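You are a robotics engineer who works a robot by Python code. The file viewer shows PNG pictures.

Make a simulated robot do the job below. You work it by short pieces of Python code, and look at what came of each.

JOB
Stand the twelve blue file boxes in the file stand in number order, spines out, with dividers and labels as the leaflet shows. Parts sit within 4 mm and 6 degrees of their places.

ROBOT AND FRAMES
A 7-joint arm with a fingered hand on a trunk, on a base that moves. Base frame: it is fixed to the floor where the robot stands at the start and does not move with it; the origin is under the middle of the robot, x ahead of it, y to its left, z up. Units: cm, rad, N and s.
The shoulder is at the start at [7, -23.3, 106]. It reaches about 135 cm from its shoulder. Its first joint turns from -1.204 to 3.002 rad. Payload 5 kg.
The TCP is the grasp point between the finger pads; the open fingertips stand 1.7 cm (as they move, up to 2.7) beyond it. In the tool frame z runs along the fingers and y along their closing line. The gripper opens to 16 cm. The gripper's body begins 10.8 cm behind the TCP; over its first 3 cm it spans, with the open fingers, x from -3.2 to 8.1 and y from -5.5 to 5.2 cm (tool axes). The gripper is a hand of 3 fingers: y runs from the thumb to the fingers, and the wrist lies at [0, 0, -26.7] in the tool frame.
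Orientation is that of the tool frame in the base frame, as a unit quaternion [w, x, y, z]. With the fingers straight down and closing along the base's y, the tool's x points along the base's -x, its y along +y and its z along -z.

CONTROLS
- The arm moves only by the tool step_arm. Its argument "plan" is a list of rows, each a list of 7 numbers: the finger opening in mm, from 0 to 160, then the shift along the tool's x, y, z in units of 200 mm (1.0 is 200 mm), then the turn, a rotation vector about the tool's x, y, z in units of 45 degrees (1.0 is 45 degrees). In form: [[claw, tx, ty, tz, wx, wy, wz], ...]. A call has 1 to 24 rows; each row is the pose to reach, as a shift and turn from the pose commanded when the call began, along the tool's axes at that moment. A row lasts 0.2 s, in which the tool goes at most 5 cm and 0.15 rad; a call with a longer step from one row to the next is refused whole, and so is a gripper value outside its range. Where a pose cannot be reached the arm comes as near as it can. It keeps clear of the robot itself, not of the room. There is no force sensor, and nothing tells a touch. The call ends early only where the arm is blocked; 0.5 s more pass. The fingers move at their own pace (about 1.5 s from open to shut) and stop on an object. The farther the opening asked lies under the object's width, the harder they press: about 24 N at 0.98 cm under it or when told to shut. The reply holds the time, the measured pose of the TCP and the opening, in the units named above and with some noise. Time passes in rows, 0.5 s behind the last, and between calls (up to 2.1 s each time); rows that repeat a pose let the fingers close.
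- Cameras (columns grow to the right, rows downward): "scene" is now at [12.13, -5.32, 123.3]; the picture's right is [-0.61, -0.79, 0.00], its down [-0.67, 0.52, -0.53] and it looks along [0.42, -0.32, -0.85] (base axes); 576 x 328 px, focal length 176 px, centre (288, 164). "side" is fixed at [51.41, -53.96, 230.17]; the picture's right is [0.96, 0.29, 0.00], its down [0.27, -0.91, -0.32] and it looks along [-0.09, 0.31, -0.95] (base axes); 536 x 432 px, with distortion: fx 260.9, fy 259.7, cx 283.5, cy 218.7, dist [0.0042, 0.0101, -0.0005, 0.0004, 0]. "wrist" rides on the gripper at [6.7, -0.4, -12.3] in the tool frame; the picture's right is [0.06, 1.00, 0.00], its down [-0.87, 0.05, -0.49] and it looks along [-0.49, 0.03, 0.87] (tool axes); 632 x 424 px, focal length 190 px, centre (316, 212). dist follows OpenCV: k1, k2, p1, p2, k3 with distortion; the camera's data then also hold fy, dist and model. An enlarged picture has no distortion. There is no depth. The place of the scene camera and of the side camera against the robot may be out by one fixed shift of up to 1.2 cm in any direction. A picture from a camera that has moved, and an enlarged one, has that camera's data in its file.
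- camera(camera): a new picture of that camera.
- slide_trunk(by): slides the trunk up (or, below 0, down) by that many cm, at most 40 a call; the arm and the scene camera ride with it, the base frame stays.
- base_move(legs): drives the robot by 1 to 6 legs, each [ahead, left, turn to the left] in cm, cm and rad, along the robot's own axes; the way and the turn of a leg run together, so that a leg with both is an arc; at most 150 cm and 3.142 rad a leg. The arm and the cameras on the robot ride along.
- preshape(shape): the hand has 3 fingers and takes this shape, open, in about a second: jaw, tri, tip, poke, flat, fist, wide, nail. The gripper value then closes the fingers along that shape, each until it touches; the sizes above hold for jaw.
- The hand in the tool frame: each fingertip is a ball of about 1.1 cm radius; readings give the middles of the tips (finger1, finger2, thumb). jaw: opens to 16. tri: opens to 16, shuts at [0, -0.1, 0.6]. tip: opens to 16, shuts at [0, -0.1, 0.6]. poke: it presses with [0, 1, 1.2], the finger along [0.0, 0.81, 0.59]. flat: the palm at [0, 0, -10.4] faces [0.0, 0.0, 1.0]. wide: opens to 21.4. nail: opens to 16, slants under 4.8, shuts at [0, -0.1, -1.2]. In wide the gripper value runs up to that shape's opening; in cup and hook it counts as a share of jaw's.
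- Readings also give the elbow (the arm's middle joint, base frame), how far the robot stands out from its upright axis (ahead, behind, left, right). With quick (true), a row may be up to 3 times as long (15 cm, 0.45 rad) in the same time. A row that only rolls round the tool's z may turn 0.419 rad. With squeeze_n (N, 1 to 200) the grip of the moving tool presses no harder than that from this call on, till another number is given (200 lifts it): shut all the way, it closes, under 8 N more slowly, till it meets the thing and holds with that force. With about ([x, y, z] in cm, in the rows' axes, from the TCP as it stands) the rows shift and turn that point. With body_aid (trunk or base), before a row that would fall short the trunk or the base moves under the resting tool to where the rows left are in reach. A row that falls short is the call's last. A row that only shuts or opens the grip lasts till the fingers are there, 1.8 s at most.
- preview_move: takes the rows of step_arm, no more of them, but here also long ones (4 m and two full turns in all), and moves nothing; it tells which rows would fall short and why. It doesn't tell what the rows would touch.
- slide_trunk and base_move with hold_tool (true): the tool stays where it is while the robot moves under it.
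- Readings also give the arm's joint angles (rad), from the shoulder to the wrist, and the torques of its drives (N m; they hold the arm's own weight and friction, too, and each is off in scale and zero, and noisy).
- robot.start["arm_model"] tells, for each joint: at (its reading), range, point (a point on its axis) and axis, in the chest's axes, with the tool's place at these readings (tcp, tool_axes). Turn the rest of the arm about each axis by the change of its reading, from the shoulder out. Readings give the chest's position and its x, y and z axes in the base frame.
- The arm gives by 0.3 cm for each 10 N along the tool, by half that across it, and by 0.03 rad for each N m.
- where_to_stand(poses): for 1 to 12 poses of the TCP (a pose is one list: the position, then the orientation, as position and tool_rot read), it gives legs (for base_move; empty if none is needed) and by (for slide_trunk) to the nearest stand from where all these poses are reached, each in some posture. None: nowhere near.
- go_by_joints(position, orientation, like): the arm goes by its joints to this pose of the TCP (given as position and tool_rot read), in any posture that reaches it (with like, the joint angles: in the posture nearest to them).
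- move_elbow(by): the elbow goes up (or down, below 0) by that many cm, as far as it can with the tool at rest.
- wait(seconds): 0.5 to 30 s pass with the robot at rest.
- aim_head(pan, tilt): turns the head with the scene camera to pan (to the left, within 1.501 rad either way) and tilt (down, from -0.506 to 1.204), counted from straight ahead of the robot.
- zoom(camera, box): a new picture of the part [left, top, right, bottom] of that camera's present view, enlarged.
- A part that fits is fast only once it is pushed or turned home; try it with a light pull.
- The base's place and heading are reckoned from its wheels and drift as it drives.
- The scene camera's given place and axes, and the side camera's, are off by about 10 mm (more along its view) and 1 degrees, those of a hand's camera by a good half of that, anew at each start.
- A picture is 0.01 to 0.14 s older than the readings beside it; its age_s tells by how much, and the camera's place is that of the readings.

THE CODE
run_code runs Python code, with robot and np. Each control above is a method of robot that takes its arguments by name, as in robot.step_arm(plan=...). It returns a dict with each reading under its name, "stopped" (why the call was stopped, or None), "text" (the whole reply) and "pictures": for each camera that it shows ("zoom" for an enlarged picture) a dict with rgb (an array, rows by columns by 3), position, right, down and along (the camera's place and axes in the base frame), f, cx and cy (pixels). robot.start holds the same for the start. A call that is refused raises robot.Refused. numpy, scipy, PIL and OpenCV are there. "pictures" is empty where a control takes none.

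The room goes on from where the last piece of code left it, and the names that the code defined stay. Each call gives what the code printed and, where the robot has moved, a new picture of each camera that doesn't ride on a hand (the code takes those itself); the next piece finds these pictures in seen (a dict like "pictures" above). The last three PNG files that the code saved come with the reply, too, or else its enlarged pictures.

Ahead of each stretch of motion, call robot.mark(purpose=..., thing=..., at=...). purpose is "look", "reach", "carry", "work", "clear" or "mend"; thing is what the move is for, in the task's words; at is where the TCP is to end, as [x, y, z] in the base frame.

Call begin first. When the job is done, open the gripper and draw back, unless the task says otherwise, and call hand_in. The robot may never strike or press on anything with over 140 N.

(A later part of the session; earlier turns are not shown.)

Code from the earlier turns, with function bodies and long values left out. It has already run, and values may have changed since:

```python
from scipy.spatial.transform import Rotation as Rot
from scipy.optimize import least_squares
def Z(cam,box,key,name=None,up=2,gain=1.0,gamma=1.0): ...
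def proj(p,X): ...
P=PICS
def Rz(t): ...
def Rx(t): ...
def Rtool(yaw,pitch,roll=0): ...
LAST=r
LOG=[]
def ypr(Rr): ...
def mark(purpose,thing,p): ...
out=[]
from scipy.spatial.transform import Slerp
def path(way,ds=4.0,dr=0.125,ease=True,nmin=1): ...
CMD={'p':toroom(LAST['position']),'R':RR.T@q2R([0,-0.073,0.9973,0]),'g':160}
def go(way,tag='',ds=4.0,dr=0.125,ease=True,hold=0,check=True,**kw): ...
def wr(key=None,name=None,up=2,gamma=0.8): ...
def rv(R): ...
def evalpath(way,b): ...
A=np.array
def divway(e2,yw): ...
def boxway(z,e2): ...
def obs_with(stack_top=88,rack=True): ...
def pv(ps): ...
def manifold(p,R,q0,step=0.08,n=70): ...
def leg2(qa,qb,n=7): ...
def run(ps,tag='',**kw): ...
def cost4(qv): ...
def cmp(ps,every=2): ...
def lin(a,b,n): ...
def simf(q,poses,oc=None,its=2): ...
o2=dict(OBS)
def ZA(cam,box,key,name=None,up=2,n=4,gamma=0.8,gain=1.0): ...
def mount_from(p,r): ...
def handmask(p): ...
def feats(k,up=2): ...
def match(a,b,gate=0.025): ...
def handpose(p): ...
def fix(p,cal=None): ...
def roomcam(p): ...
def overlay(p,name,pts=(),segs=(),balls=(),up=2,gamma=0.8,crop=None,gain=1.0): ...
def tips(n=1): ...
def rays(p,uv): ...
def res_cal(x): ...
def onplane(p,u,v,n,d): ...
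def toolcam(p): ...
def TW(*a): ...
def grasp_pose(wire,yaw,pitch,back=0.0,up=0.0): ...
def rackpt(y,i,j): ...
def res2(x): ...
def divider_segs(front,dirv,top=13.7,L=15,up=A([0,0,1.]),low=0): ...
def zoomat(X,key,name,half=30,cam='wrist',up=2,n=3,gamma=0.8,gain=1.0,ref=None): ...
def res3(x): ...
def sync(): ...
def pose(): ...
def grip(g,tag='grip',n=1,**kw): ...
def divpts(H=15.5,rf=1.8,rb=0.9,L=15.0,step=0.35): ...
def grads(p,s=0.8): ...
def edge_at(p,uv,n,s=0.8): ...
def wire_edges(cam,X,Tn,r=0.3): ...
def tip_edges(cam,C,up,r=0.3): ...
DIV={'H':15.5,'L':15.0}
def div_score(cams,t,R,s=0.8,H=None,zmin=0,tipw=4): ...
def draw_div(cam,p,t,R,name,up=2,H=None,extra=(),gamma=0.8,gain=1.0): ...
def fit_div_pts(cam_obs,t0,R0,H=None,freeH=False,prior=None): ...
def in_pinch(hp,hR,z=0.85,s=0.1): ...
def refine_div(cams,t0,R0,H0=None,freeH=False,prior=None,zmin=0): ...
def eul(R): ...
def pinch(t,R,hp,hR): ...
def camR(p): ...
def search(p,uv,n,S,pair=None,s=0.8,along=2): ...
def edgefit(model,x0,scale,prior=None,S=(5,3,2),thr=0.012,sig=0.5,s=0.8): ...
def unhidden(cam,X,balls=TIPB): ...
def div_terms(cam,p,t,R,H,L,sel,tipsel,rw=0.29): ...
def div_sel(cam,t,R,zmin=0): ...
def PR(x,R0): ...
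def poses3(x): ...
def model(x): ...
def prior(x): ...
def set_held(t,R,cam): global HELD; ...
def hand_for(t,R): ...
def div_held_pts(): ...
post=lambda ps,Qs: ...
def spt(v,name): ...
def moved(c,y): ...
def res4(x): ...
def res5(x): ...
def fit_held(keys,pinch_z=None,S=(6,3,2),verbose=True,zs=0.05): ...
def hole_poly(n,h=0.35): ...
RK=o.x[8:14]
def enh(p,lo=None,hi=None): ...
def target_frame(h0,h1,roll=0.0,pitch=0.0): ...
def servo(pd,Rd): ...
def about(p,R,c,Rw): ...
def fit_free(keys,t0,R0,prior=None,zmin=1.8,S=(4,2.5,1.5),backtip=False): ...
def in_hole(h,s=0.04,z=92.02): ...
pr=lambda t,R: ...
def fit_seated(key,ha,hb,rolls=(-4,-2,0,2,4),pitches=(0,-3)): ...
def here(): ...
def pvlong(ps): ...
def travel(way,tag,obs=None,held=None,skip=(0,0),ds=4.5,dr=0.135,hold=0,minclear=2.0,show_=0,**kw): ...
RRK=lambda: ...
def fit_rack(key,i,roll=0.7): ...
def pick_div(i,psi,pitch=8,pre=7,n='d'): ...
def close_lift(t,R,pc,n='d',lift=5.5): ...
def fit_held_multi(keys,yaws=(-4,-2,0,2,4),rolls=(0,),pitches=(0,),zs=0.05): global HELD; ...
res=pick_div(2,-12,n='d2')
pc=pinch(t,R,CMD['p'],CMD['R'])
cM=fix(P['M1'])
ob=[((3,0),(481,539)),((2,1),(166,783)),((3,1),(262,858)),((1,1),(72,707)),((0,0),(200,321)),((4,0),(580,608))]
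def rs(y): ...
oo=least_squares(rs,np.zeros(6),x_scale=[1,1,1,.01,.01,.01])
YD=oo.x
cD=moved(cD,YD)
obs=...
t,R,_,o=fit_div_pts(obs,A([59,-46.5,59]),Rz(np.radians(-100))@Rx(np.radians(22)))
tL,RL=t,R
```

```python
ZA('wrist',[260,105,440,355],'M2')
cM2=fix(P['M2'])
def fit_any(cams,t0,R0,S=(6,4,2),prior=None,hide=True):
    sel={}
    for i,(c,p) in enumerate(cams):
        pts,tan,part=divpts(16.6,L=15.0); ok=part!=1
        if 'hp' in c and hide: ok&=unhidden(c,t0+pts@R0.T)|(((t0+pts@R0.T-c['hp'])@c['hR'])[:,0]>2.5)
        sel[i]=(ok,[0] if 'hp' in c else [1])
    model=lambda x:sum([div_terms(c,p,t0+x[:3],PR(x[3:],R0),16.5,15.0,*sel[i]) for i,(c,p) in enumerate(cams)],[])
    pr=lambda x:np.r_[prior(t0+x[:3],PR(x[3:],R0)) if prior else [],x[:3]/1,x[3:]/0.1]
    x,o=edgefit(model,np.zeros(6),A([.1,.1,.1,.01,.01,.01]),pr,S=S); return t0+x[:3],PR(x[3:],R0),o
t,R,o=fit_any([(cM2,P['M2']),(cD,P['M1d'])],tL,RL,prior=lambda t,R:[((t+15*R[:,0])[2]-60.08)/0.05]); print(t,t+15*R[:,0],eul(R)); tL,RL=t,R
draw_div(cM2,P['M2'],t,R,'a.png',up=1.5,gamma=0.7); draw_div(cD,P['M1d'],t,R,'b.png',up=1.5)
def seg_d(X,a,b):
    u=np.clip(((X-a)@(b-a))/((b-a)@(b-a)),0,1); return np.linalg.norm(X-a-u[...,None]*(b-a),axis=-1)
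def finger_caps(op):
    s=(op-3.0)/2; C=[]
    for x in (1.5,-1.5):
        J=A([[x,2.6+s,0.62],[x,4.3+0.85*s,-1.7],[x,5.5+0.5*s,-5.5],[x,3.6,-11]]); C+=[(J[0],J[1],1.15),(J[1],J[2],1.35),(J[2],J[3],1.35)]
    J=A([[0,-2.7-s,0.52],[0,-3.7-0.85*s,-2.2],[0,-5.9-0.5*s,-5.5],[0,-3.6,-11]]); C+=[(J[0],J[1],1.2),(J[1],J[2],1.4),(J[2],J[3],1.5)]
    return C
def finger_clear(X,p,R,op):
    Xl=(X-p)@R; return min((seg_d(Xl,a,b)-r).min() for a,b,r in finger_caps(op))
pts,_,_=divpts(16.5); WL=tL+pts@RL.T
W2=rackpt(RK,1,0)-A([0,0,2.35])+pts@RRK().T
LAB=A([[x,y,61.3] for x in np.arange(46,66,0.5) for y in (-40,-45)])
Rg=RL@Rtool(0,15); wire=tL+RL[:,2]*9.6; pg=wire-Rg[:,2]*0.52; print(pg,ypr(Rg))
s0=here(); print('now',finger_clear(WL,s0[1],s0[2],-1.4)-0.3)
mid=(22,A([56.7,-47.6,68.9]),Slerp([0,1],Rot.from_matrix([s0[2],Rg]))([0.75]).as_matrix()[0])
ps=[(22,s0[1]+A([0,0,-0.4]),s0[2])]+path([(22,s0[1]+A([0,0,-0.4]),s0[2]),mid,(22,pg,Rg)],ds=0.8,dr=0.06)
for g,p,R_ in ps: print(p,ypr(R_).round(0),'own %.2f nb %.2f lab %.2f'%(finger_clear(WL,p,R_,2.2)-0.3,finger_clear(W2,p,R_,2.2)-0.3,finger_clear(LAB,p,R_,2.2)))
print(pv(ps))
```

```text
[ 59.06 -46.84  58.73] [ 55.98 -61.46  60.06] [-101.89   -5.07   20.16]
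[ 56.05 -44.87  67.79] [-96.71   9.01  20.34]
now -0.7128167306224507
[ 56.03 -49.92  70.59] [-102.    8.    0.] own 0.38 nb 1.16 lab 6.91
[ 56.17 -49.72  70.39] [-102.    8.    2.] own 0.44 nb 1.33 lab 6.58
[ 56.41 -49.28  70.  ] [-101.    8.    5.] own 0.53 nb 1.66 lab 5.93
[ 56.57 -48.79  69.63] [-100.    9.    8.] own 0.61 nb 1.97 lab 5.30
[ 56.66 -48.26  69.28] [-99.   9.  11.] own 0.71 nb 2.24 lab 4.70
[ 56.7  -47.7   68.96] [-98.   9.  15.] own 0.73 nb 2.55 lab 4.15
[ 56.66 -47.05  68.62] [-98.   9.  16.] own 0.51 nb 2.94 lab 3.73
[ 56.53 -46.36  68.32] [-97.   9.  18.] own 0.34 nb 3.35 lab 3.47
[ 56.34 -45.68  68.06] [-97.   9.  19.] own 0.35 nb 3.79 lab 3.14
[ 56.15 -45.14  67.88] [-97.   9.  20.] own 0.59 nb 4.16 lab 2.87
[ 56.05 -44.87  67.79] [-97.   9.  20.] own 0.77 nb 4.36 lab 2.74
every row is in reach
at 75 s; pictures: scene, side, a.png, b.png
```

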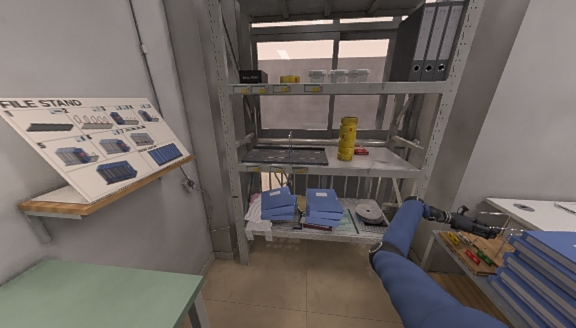

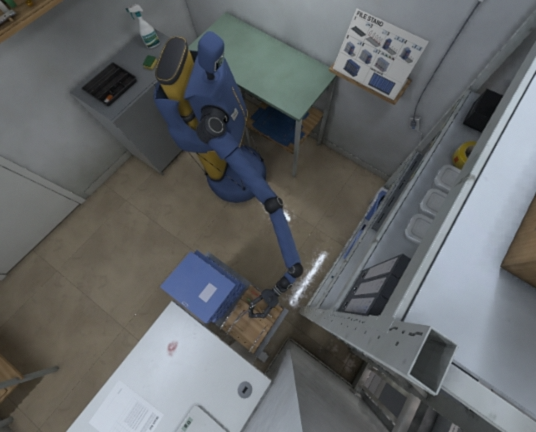

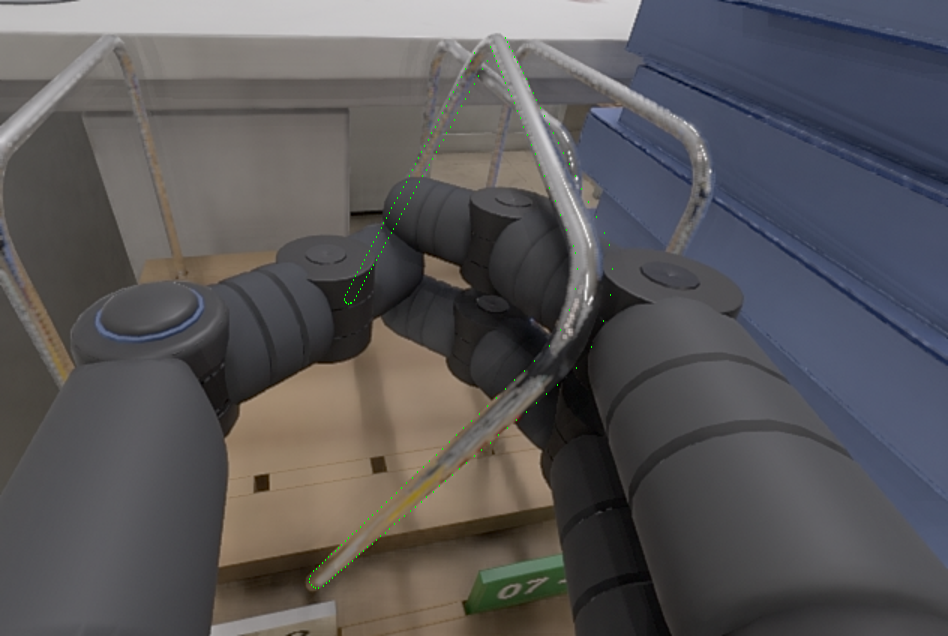

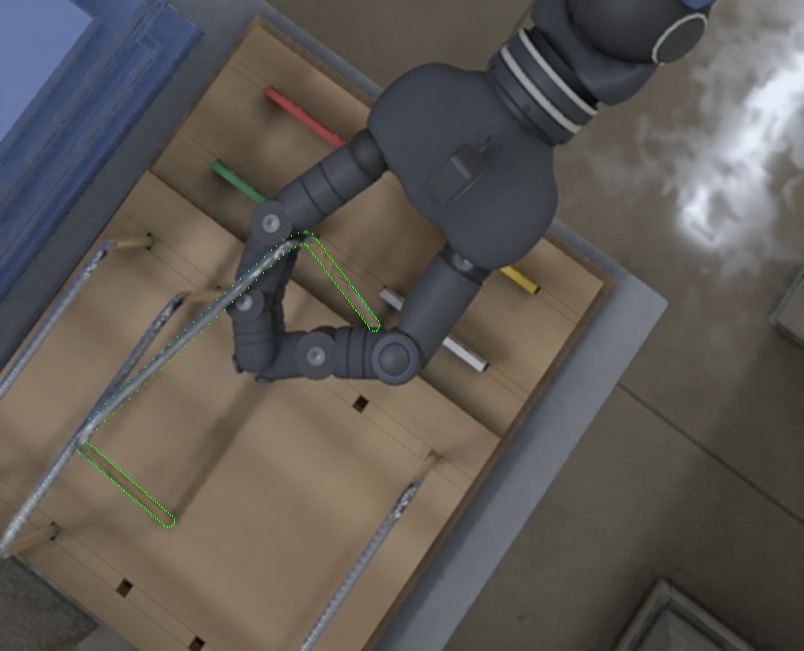

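```python
import inspect
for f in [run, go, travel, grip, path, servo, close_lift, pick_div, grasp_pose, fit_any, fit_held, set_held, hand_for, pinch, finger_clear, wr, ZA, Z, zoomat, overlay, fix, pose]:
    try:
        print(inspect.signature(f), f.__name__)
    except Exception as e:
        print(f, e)
print(len(ps))
for g,p,R in ps: print(g, np.round(p,2), np.round(ypr(R),1))
print(here())
```

```text
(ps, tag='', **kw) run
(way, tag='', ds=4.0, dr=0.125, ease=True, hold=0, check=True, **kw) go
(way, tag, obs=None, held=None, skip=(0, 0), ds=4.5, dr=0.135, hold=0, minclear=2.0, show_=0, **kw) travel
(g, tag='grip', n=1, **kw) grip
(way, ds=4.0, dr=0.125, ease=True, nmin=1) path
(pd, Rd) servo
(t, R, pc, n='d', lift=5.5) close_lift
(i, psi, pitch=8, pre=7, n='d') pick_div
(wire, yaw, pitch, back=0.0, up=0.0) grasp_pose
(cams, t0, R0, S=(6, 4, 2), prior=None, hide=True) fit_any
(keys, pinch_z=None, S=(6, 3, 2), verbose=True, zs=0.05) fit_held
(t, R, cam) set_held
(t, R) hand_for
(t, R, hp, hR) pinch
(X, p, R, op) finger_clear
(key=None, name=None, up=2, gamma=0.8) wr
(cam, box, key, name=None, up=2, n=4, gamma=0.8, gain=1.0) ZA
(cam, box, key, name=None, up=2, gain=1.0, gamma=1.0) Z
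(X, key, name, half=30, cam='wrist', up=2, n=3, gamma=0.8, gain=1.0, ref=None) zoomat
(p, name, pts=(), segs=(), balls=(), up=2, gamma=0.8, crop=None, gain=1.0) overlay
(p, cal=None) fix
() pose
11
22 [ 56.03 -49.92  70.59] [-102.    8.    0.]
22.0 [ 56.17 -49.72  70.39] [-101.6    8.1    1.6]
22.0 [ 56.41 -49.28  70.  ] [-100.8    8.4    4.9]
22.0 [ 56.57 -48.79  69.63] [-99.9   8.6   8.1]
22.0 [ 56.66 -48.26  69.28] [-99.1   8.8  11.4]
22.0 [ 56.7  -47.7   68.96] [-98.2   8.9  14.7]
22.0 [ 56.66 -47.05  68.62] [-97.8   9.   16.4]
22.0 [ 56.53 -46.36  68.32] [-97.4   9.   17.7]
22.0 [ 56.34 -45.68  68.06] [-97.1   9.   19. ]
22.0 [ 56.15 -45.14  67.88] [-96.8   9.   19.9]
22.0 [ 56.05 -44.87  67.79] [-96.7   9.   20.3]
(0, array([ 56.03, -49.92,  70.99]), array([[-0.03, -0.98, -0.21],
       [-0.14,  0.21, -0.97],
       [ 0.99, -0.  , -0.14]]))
at 75 s; pictures: none, as the robot has not moved
```

```python
c=wr('M0','m0.png')
sc=robot.zoom(camera='side', box=[220,170,340,270])
from PIL import Image
Image.fromarray(sc['pictures']['zoom']['rgb']).save('m0s.png')
print(tL, eul(RL))
print(fix.__doc__)
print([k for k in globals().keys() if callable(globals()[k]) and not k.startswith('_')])
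```

```text
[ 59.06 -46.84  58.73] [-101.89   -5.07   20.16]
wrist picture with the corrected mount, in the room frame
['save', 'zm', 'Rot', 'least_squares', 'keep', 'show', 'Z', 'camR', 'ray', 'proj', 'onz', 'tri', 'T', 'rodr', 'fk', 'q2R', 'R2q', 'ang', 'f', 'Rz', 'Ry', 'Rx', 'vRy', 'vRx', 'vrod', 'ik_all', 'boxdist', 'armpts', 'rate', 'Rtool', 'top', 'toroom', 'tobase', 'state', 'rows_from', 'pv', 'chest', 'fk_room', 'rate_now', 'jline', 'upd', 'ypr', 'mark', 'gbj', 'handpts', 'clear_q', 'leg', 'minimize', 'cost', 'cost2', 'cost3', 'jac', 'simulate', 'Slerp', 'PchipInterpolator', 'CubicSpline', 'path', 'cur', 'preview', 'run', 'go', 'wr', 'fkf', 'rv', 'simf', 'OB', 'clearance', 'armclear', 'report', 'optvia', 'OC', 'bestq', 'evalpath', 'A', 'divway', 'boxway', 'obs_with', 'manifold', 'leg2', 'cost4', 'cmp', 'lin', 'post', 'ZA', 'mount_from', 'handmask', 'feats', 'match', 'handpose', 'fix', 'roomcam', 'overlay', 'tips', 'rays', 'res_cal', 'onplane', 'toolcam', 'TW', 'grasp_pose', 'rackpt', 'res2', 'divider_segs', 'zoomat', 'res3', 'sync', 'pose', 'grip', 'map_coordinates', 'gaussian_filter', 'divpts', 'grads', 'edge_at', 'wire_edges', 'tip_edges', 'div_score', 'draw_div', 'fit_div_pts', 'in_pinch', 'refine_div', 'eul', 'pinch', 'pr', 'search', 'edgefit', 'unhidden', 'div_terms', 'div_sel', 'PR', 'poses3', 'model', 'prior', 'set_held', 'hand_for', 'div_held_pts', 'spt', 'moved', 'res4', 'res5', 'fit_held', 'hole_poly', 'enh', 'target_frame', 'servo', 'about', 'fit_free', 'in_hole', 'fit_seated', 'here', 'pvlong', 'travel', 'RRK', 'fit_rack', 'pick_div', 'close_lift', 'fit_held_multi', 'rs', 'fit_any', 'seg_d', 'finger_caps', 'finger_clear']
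at 75 s; pictures: m0.png, m0s.png
```

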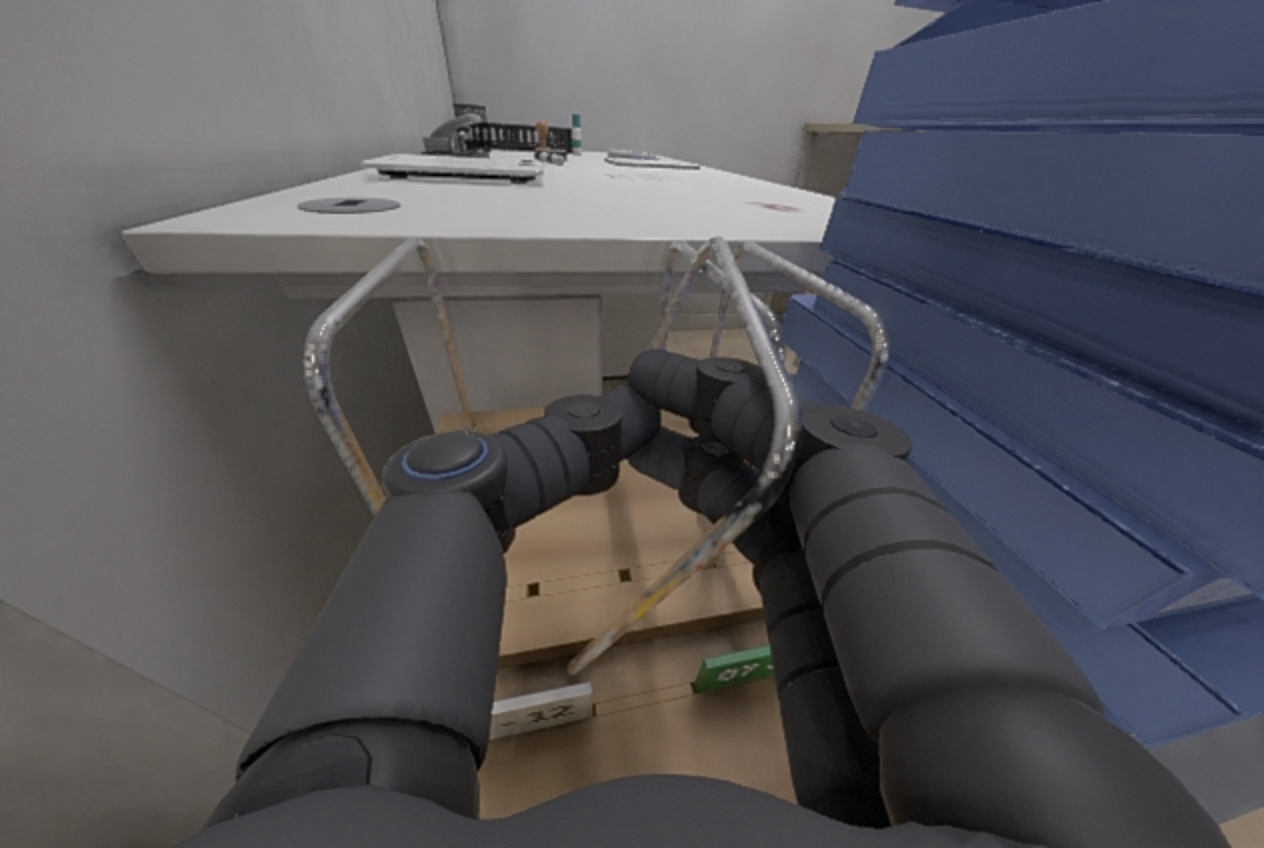

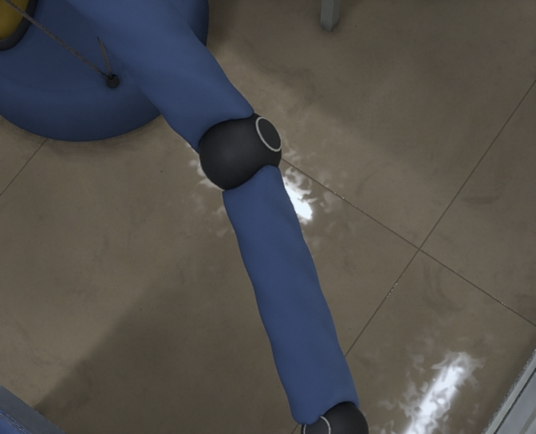

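```python
mark('mend','divider',pg)
r=run(ps,'regrip')
c=wr('M1','m1.png')
print(c['hp'],ypr(c['hR']))
out=fit_any([c],tL,RL)
print(out)
```

```text
regrip t 78.0 stop None room [ 55.92 -44.95  67.73] ypr [-96.86   8.86  20.25] open 2.22 q [0.86 0.33 1.17 1.1  0.95 0.32 1.42] el [26. 17. 73.] zc 105.84
   model [0.86 0.33 1.17 1.08 0.96 0.32 1.43]
Traceback (most recent call last):
  File "code97", line 4, in <module>
    print(c['hp'],ypr(c['hR']))
          ~^^^^^^
KeyError: 'hp'
at 78 s; pictures: scene, side, m1.png
```

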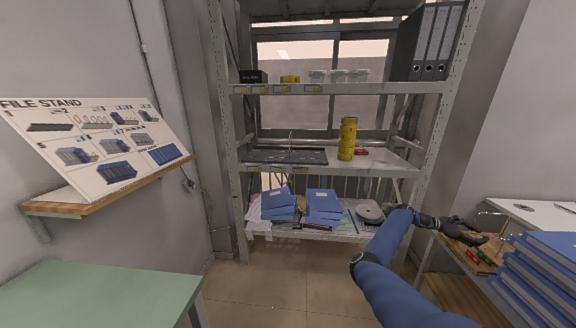

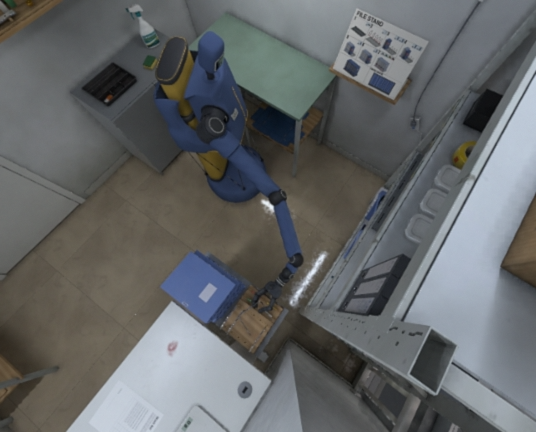

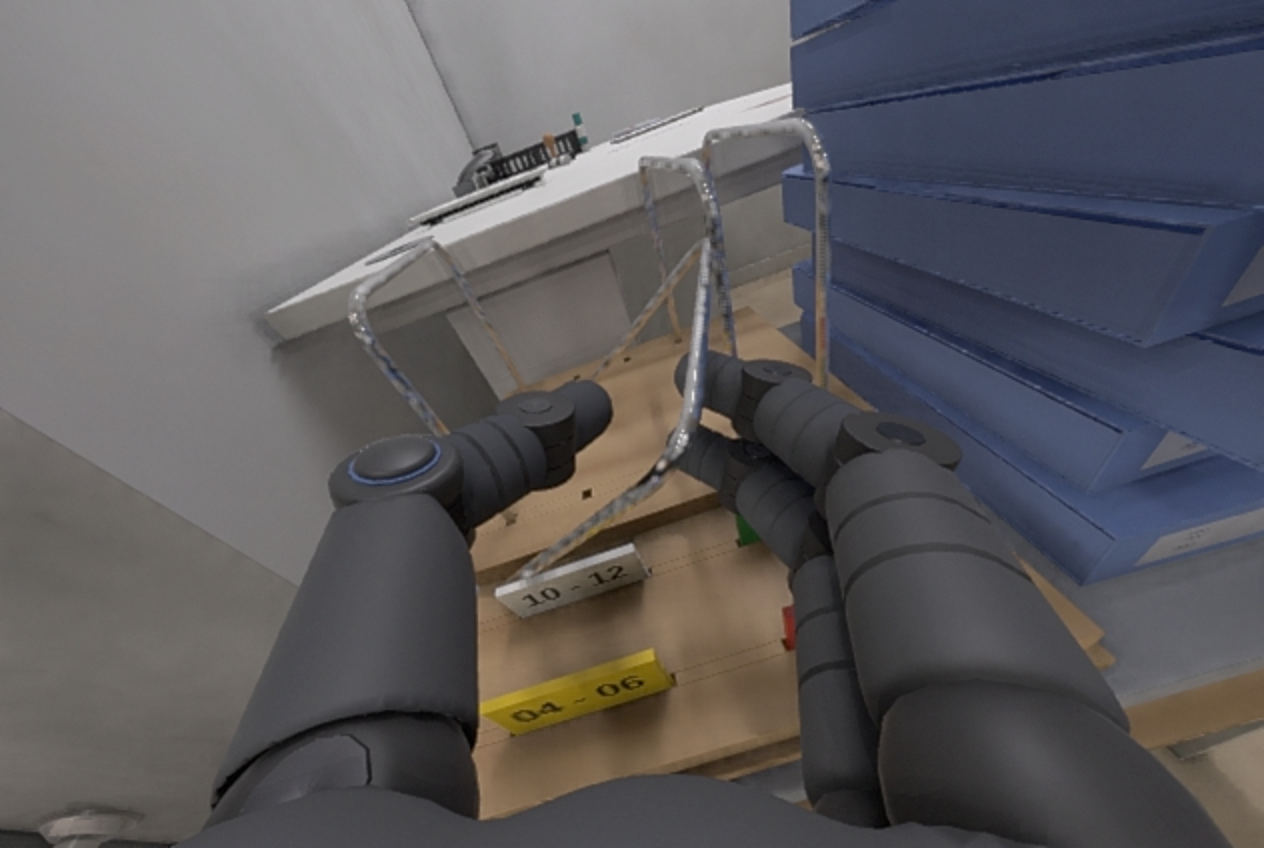

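```python
print(c.keys())
c1=fix(P['M1']); print(c1['hp'],ypr(c1['hR']))
ZA('wrist',[220,60,420,320],'M1z','m1z.png',up=2)
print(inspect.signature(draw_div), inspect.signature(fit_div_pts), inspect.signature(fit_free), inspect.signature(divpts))
import dis
print(fit_div_pts.__doc__, fit_any.__doc__, draw_div.__doc__, divpts.__doc__, ZA.__doc__)
print(LAST.keys())
print(LAST['text'][:1500])
```

```text
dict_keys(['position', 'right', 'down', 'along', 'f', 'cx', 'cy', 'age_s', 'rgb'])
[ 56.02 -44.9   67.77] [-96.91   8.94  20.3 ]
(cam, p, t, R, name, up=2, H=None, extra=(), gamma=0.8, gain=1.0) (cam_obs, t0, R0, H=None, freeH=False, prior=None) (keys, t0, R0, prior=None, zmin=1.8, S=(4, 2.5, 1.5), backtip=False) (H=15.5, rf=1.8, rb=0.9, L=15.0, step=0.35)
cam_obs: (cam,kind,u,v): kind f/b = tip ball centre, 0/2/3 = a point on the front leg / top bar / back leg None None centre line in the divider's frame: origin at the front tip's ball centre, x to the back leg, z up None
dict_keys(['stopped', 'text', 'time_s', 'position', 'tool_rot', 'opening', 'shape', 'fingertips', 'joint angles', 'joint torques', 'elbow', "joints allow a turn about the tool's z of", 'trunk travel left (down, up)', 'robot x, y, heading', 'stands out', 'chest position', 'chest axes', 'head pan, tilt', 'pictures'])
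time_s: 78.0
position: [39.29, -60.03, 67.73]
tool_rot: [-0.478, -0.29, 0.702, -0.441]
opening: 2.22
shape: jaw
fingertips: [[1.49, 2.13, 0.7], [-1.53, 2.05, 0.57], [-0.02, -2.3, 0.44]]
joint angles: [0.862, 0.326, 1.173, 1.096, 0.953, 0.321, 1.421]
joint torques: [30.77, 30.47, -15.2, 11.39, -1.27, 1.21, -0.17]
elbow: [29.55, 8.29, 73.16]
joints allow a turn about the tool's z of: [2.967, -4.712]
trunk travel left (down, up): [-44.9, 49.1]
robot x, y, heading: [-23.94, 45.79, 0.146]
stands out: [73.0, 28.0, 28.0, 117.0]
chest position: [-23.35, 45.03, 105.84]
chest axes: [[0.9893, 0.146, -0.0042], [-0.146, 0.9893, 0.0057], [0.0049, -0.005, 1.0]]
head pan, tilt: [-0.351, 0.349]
at 78 s; pictures: m1z.png
```

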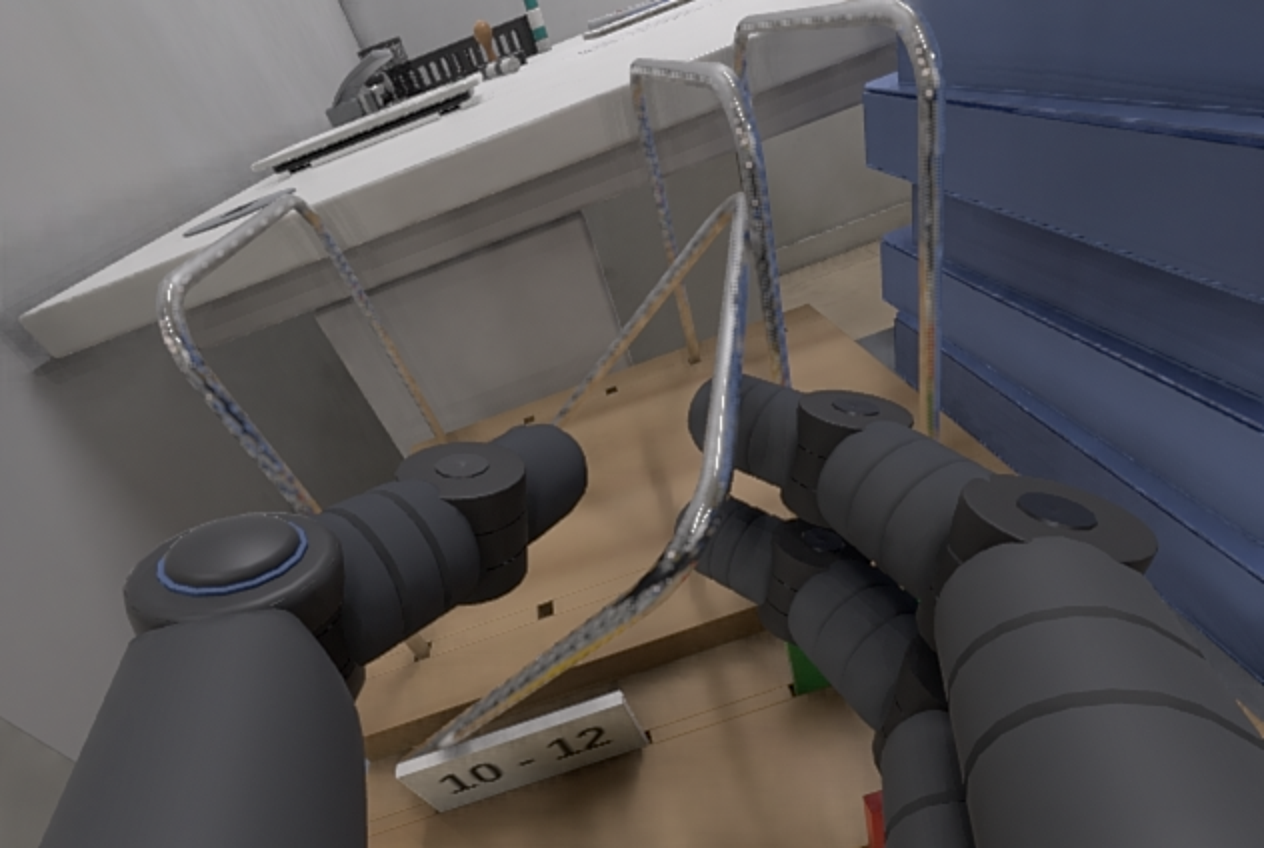

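```python
cz=fix(P['M1z'])
obs=[(cz,0,440/2,748/2),(cz,0,540/2,682/2),(cz,0,620/2,613/2),(cz,2,718/2,440/2),(cz,2,728/2,330/2),(cz,2,738/2,230/2),(cz,3,700/2,243/2),(cz,3,620/2,346/2),(cz,3,567/2,409/2)]
def prior1(t,R):
    tb=t+R@A([15,0,0.])
    return [ (t[2]-58.73)*3,(tb[2]-60.08)*3]
try:
    out=fit_div_pts(obs,tL+A([4,0,0]),RL,H=16.5,prior=prior1)
    print(out)
except Exception as e:
    import traceback; traceback.print_exc()
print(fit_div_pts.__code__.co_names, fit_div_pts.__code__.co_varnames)
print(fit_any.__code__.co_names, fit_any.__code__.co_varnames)
```

```text
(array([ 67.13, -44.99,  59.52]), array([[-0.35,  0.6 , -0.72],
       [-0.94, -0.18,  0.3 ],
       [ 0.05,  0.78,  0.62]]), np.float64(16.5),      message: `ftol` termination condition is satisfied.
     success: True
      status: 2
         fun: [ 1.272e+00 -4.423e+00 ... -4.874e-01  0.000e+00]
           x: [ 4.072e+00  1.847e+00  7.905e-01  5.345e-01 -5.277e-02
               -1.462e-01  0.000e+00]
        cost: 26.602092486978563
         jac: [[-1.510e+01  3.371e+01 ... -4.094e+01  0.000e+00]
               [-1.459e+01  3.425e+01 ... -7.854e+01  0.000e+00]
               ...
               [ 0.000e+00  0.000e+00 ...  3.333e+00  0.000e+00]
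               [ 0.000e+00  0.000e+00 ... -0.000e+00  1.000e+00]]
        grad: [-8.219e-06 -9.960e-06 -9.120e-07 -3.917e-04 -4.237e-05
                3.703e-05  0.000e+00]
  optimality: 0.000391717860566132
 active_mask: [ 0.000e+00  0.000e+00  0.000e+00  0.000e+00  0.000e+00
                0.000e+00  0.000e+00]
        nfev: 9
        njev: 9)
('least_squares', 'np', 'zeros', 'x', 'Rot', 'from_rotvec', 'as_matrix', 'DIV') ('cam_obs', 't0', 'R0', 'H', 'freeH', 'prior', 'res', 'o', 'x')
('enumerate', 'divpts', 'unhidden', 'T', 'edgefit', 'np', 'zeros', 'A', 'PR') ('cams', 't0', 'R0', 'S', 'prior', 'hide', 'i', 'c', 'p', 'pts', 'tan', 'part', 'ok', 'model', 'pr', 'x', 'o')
at 78 s; pictures: none, as the robot has not moved
```

```python
for pr_ in [None]:
    t1,R1,H1,o=fit_div_pts(obs,out[0],out[1],H=16.5,prior=pr_)
    print(t1,eul(R1),t1+R1@A([15,0,0]),o.cost,np.round(o.fun,1))
ZA('side',[215,275,305,348],'M1s','m1s.png',up=2)
ZA('scene',[430,195,526,275],'M1h','m1h.png',up=2)
draw_div(cz,P['M1z'],t1,R1,'m1o.png')
```

```text
[ 67.42 -43.99  60.28] [-109.96   -0.65   51.94] [ 62.3  -58.09  60.45] 18.13769400390879 [ 2.5 -4.1  1.8 -0.6  0.2  0.3  1.6 -2.5  0.7  0.1  0.3  0.3  0.   0.1 -0.1  0. ]
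at 78 s; pictures: m1s.png, m1h.png, m1o.png
```

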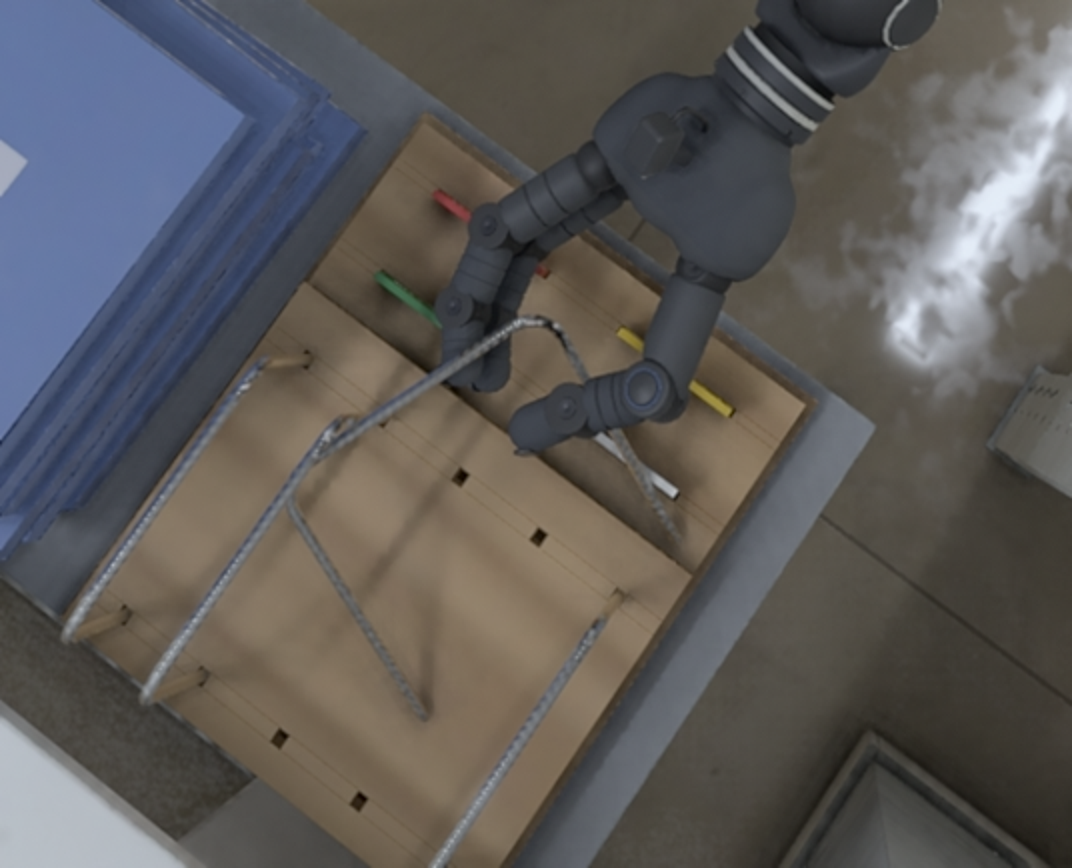

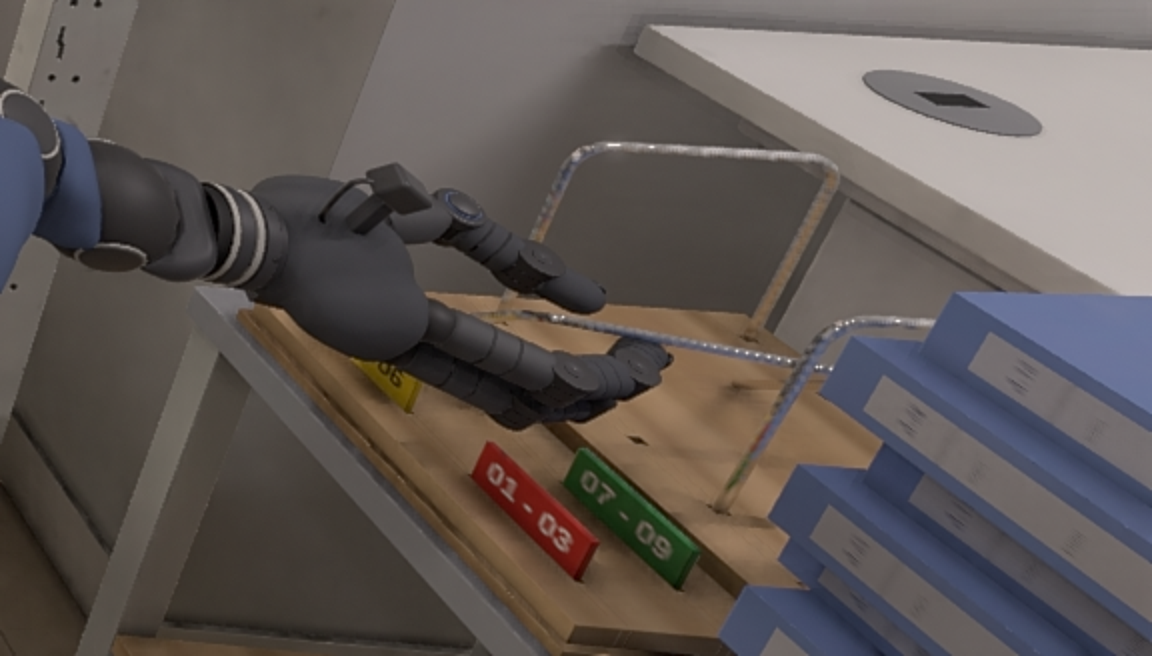

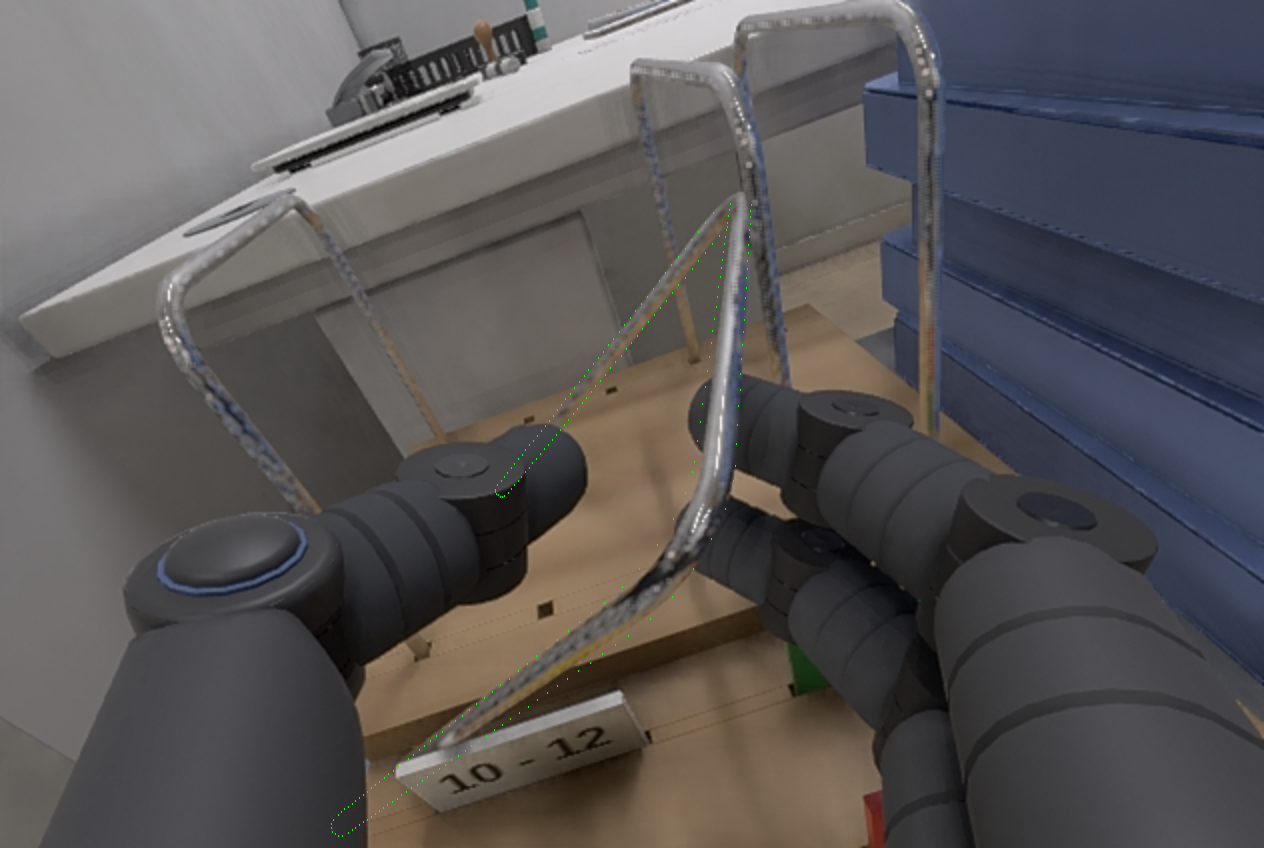

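```python
cs=moved(roomcam(P['M1s']),YD)
# check side cam on rack holes
for i,row,uv in [(2,0,(460,477)),(3,0,(539,537)),(2,1,(280,739)),(3,1,(359,801))]:
    X=rackpt(RK,i,row); print(i,row,np.round(X,2),np.round(A(proj(cs,X)).ravel()[:2]*2,1),uv)
obs=[(cz,0,440/2,748/2),(cz,0,540/2,677/2),(cz,0,620/2,613/2),(cz,2,718/2,440/2),(cz,2,728/2,330/2),(cz,2,738/2,230/2),(cz,3,700/2,243/2),(cz,3,620/2,346/2),(cz,3,567/2,409/2)]
obs+=[(cs,'f',680/2,539/2),(cs,'b',424/2,714/2),(cs,0,585/2,378/2),(cs,2,480/2,350/2),(cs,2,380/2,415/2),(cs,3,310/2,535/2)]
t1,R1,H1,o=fit_div_pts(obs,out[0],out[1],H=16.5)
print(t1,eul(R1),t1+R1@A([15,0,0]),o.cost,np.round(o.fun,1))
o2=fit_any([cz],t1,R1,S=(4,2.5,1.5))
print(type(o2),len(o2)); print(o2[0],eul(o2[1]))
draw_div(cz,P['M1z'],o2[0],o2[1],'m1o.png')
draw_div(cs,P['M1s'],o2[0],o2[1],'m1so.png')
```

```text
2 0 [ 55.96 -50.51  59.81] [460.9 477. ] (460, 477)
3 0 [ 60.97 -50.47  59.81] [539.2 536.8] (539, 537)
2 1 [ 56.07 -65.51  59.81] [280.3 738.4] (280, 739)
3 1 [ 61.08 -65.47  59.81] [359.6 801.3] (359, 801)
[ 66.7  -46.5   58.51] [-111.     -5.33   50.92] [ 61.35 -60.45  59.9 ] 147.1939085822148 [ -6.7  -4.1   2.9   1.8   1.9   0.7   1.6  -1.3   3.5 -10.2  -1.7   0.    4.8  -0.2  -0.1   3.6  -0.9  -6.1   4.2  -0.1  -0.5  -0.3  -0.   -0.1   0.1   0. ]
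Traceback (most recent call last):
  File "code101", line 9, in <module>
    o2=fit_any([cz],t1,R1,S=(4,2.5,1.5))
  File "code94", line 6, in fit_any
    for i,(c,p) in enumerate(cams):
          ^^^^^
ValueError: too many values to unpack (expected 2)
at 78 s; pictures: none, as the robot has not moved
```

```python
o2=fit_any([(cz,P['M1z']),(cs,P['M1s'])],t1,R1,S=(6,4,2))
print(type(o2),len(o2)); print(o2[0],eul(o2[1]), o2[0]+o2[1]@A([15,0,0]))
draw_div(cz,P['M1z'],o2[0],o2[1],'m1o.png')
draw_div(cs,P['M1s'],o2[0],o2[1],'m1so.png')
print(DIV)
```

```text
<class 'tuple'> 3
[ 66.59 -46.5   58.58] [-110.65   -5.33   51.03] [ 61.32 -60.48  59.97]
{'H': 16.5, 'L': 15.0}
at 78 s; pictures: m1o.png, m1so.png
```

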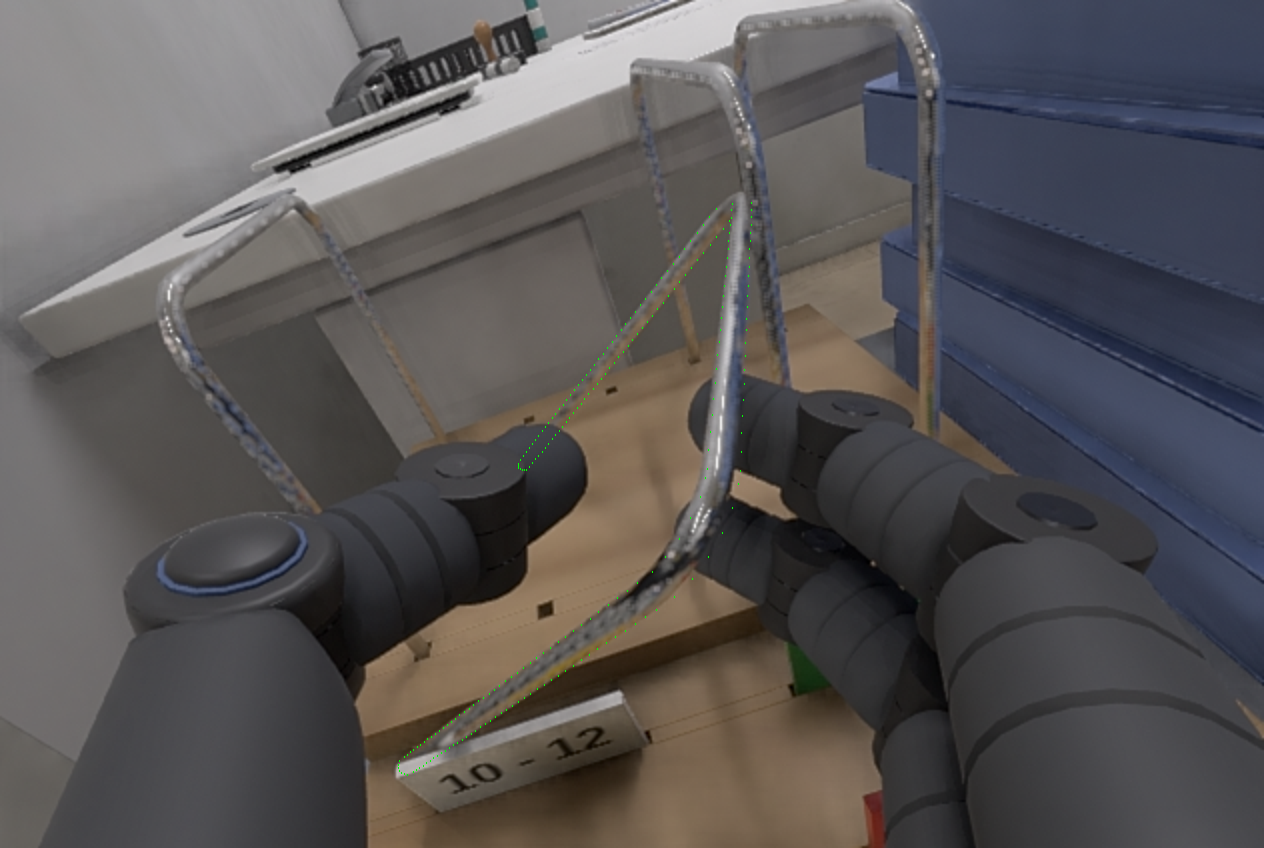

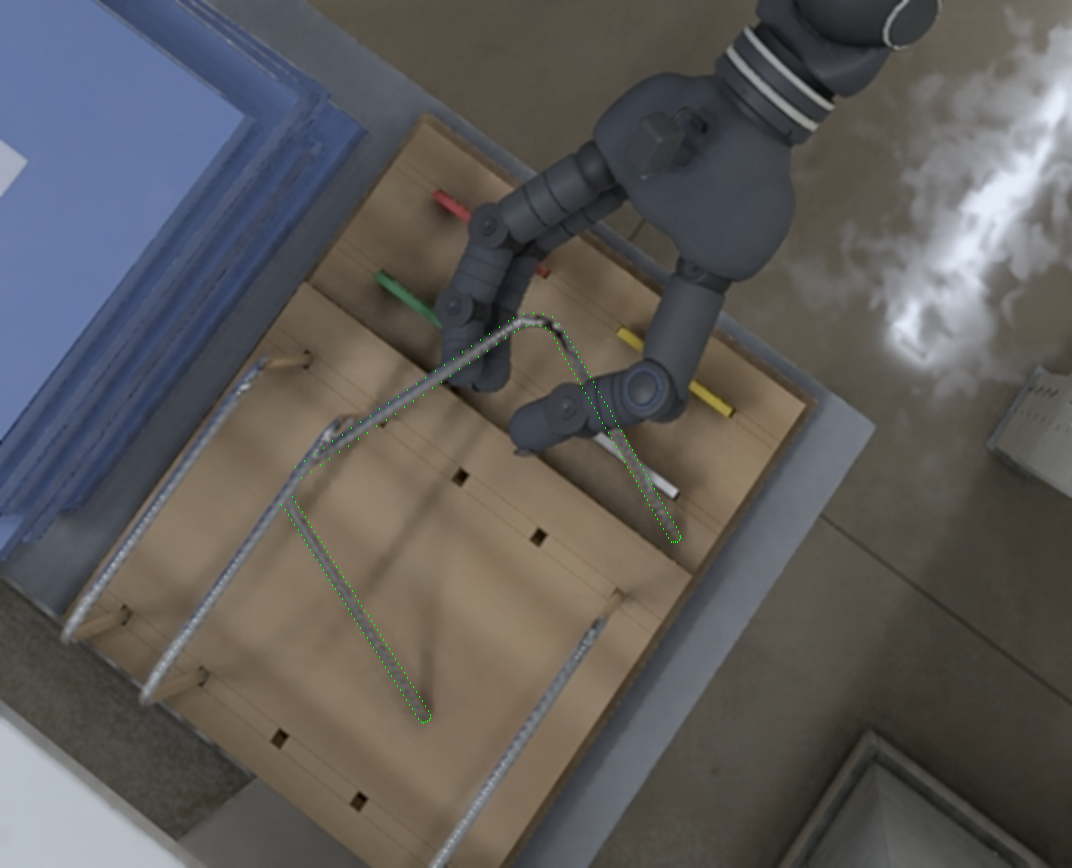

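```python
tL,RL=o2[0],o2[1]
hp,hR=cz['hp'],cz['hR']
pts,tan,part=divpts(H=16.5,step=0.1)
W=tL+pts@RL.T
Tt=(W-hp)@hR
f1=A(LAST['fingertips'][0]); f2=A(LAST['fingertips'][1]); th=A(LAST['fingertips'][2])
for nm,f_ in [('f1',f1),('f2',f2),('th',th)]:
    d=np.linalg.norm(Tt-f_,axis=1); k=d.argmin(); print(nm,round(d[k],2),'div',np.round(pts[k],2),'tool',np.round(Tt[k],2),'room',np.round(W[k],2),'dir',np.round(hR@(Tt[k]-f_)/d[k],2))
h=rackpt(RK,1,0); print('i1',h, np.linalg.norm(W[:,:2]-h[:2],axis=1).min(), pts[np.linalg.norm(W[:,:2]-h[:2],axis=1).argmin()])
print('corner tool',np.round((tL+RL@A([0,0,16.5])-hp)@hR,2))
print(finger_clear(W,hp,hR,2.22))
for k in range(0,len(pts),15): print(np.round(pts[k],1),np.round(W[k],1),np.round(Tt[k],1))
print(finger_caps(2.22))
```

```text
f1 1.02 div [ 4.5  0.  16.5] tool [2.45 1.88 0.44] room [ 53.34 -45.27  69.33] dir [-0.08  0.11  0.99]
f2 3.83 div [ 3.45  0.   16.5 ] tool [ 2.12  1.74 -0.55] room [ 53.71 -44.29  69.23] dir [-0.23  0.17  0.96]
th 3.93 div [ 0.   0.  12.5] tool [-2.15 -0.71 -2.45] room [ 57.75 -42.39  66.4 ] dir [-0.09  0.84 -0.53]
i1 [ 50.96 -50.54  59.81] 0.3768311846971022 [10.35  0.   16.5 ]
corner tool [ 1.05  1.26 -3.79]
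-0.13464672158073698
[0.  0.  0.1] [ 66.5 -46.5  58.6] [-12.1  -6.8   1.7]
[0.  0.  1.6] [ 65.5 -46.   59.6] [-10.9  -6.1   1.2]
[0.  0.  3.1] [ 64.4 -45.5  60.5] [-9.7 -5.4  0.7]
[0.  0.  4.6] [ 63.3 -45.   61.5] [-8.5 -4.6  0.2]
[0.  0.  6.1] [ 62.3 -44.5  62.4] [-7.3 -3.9 -0.3]
[0.  0.  7.6] [ 61.2 -44.   63.3] [-6.1 -3.1 -0.8]
[0.  0.  9.1] [ 60.2 -43.5  64.3] [-4.9 -2.4 -1.3]
[ 0.   0.  10.6] [ 59.1 -43.   65.2] [-3.7 -1.7 -1.8]
[ 0.   0.  12.1] [ 58.  -42.5  66.2] [-2.5 -0.9 -2.3]
[ 0.   0.  13.6] [ 57.  -42.   67.1] [-1.3 -0.2 -2.8]
[ 1.1  0.  16.4] [ 54.6 -42.1  68.9] [ 1.3  1.3 -2.7]
[ 3.8  0.  16.5] [ 53.6 -44.6  69.3] [ 2.2  1.8 -0.3]
[ 6.   0.  16.5] [ 52.8 -46.7  69.5] [2.9 2.1 1.9]
[ 8.3  0.  16.5] [ 52.  -48.8  69.7] [3.6 2.4 4. ]
[10.5  0.  16.5] [ 51.2 -50.9  69.9] [4.3 2.7 6.1]
[12.8  0.  16.5] [ 50.4 -53.   70.1] [5.  3.  8.2]
[15.   0.   0.7] [ 60.8 -60.3  60.4] [-7.  -4.5 15.6]
[15.   0.   2.2] [ 59.8 -59.8  61.3] [-5.8 -3.7 15.1]
[15.   0.   3.7] [ 58.7 -59.3  62.3] [-4.6 -3.  14.6]
[15.   0.   5.2] [ 57.6 -58.8  63.2] [-3.4 -2.3 14.1]
[15.   0.   6.7] [ 56.6 -58.3  64.2] [-2.2 -1.5 13.6]
[15.   0.   8.2] [ 55.5 -57.8  65.1] [-1.  -0.8 13.1]
[15.   0.   9.7] [ 54.5 -57.3  66. ] [ 0.2 -0.  12.6]
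[15.   0.  11.2] [ 53.4 -56.8  67. ] [ 1.4  0.7 12.1]
[15.   0.  12.7] [ 52.3 -56.3  67.9] [ 2.6  1.5 11.6]
[15.   0.  14.2] [ 51.3 -55.8  68.9] [ 3.8  2.2 11.1]
[(array([1.5 , 2.21, 0.62]), array([ 1.5 ,  3.97, -1.7 ]), 1.15), (array([ 1.5 ,  3.97, -1.7 ]), array([ 1.5,  5.3, -5.5]), 1.35), (array([ 1.5,  5.3, -5.5]), array([  1.5,   3.6, -11. ]), 1.35), (array([-1.5 ,  2.21,  0.62]), array([-1.5 ,  3.97, -1.7 ]), 1.15), (array([-1.5 ,  3.97, -1.7 ]), array([-1.5,  5.3, -5.5]), 1.35), (array([-1.5,  5.3, -5.5]), array([ -1.5,   3.6, -11. ]), 1.35), (array([ 0.  , -2.31,  0.52]), array([ 0.  , -3.37, -2.2 ]), 1.2), (array([ 0.  , -3.37, -2.2 ]), array([ 0.  , -5.71, -5.5 ]), 1.4), (array([ 0.  , -5.71, -5.5 ]), array([  0. ,  -3.6, -11. ]), 1.5)]
at 78 s; pictures: none, as the robot has not moved
```

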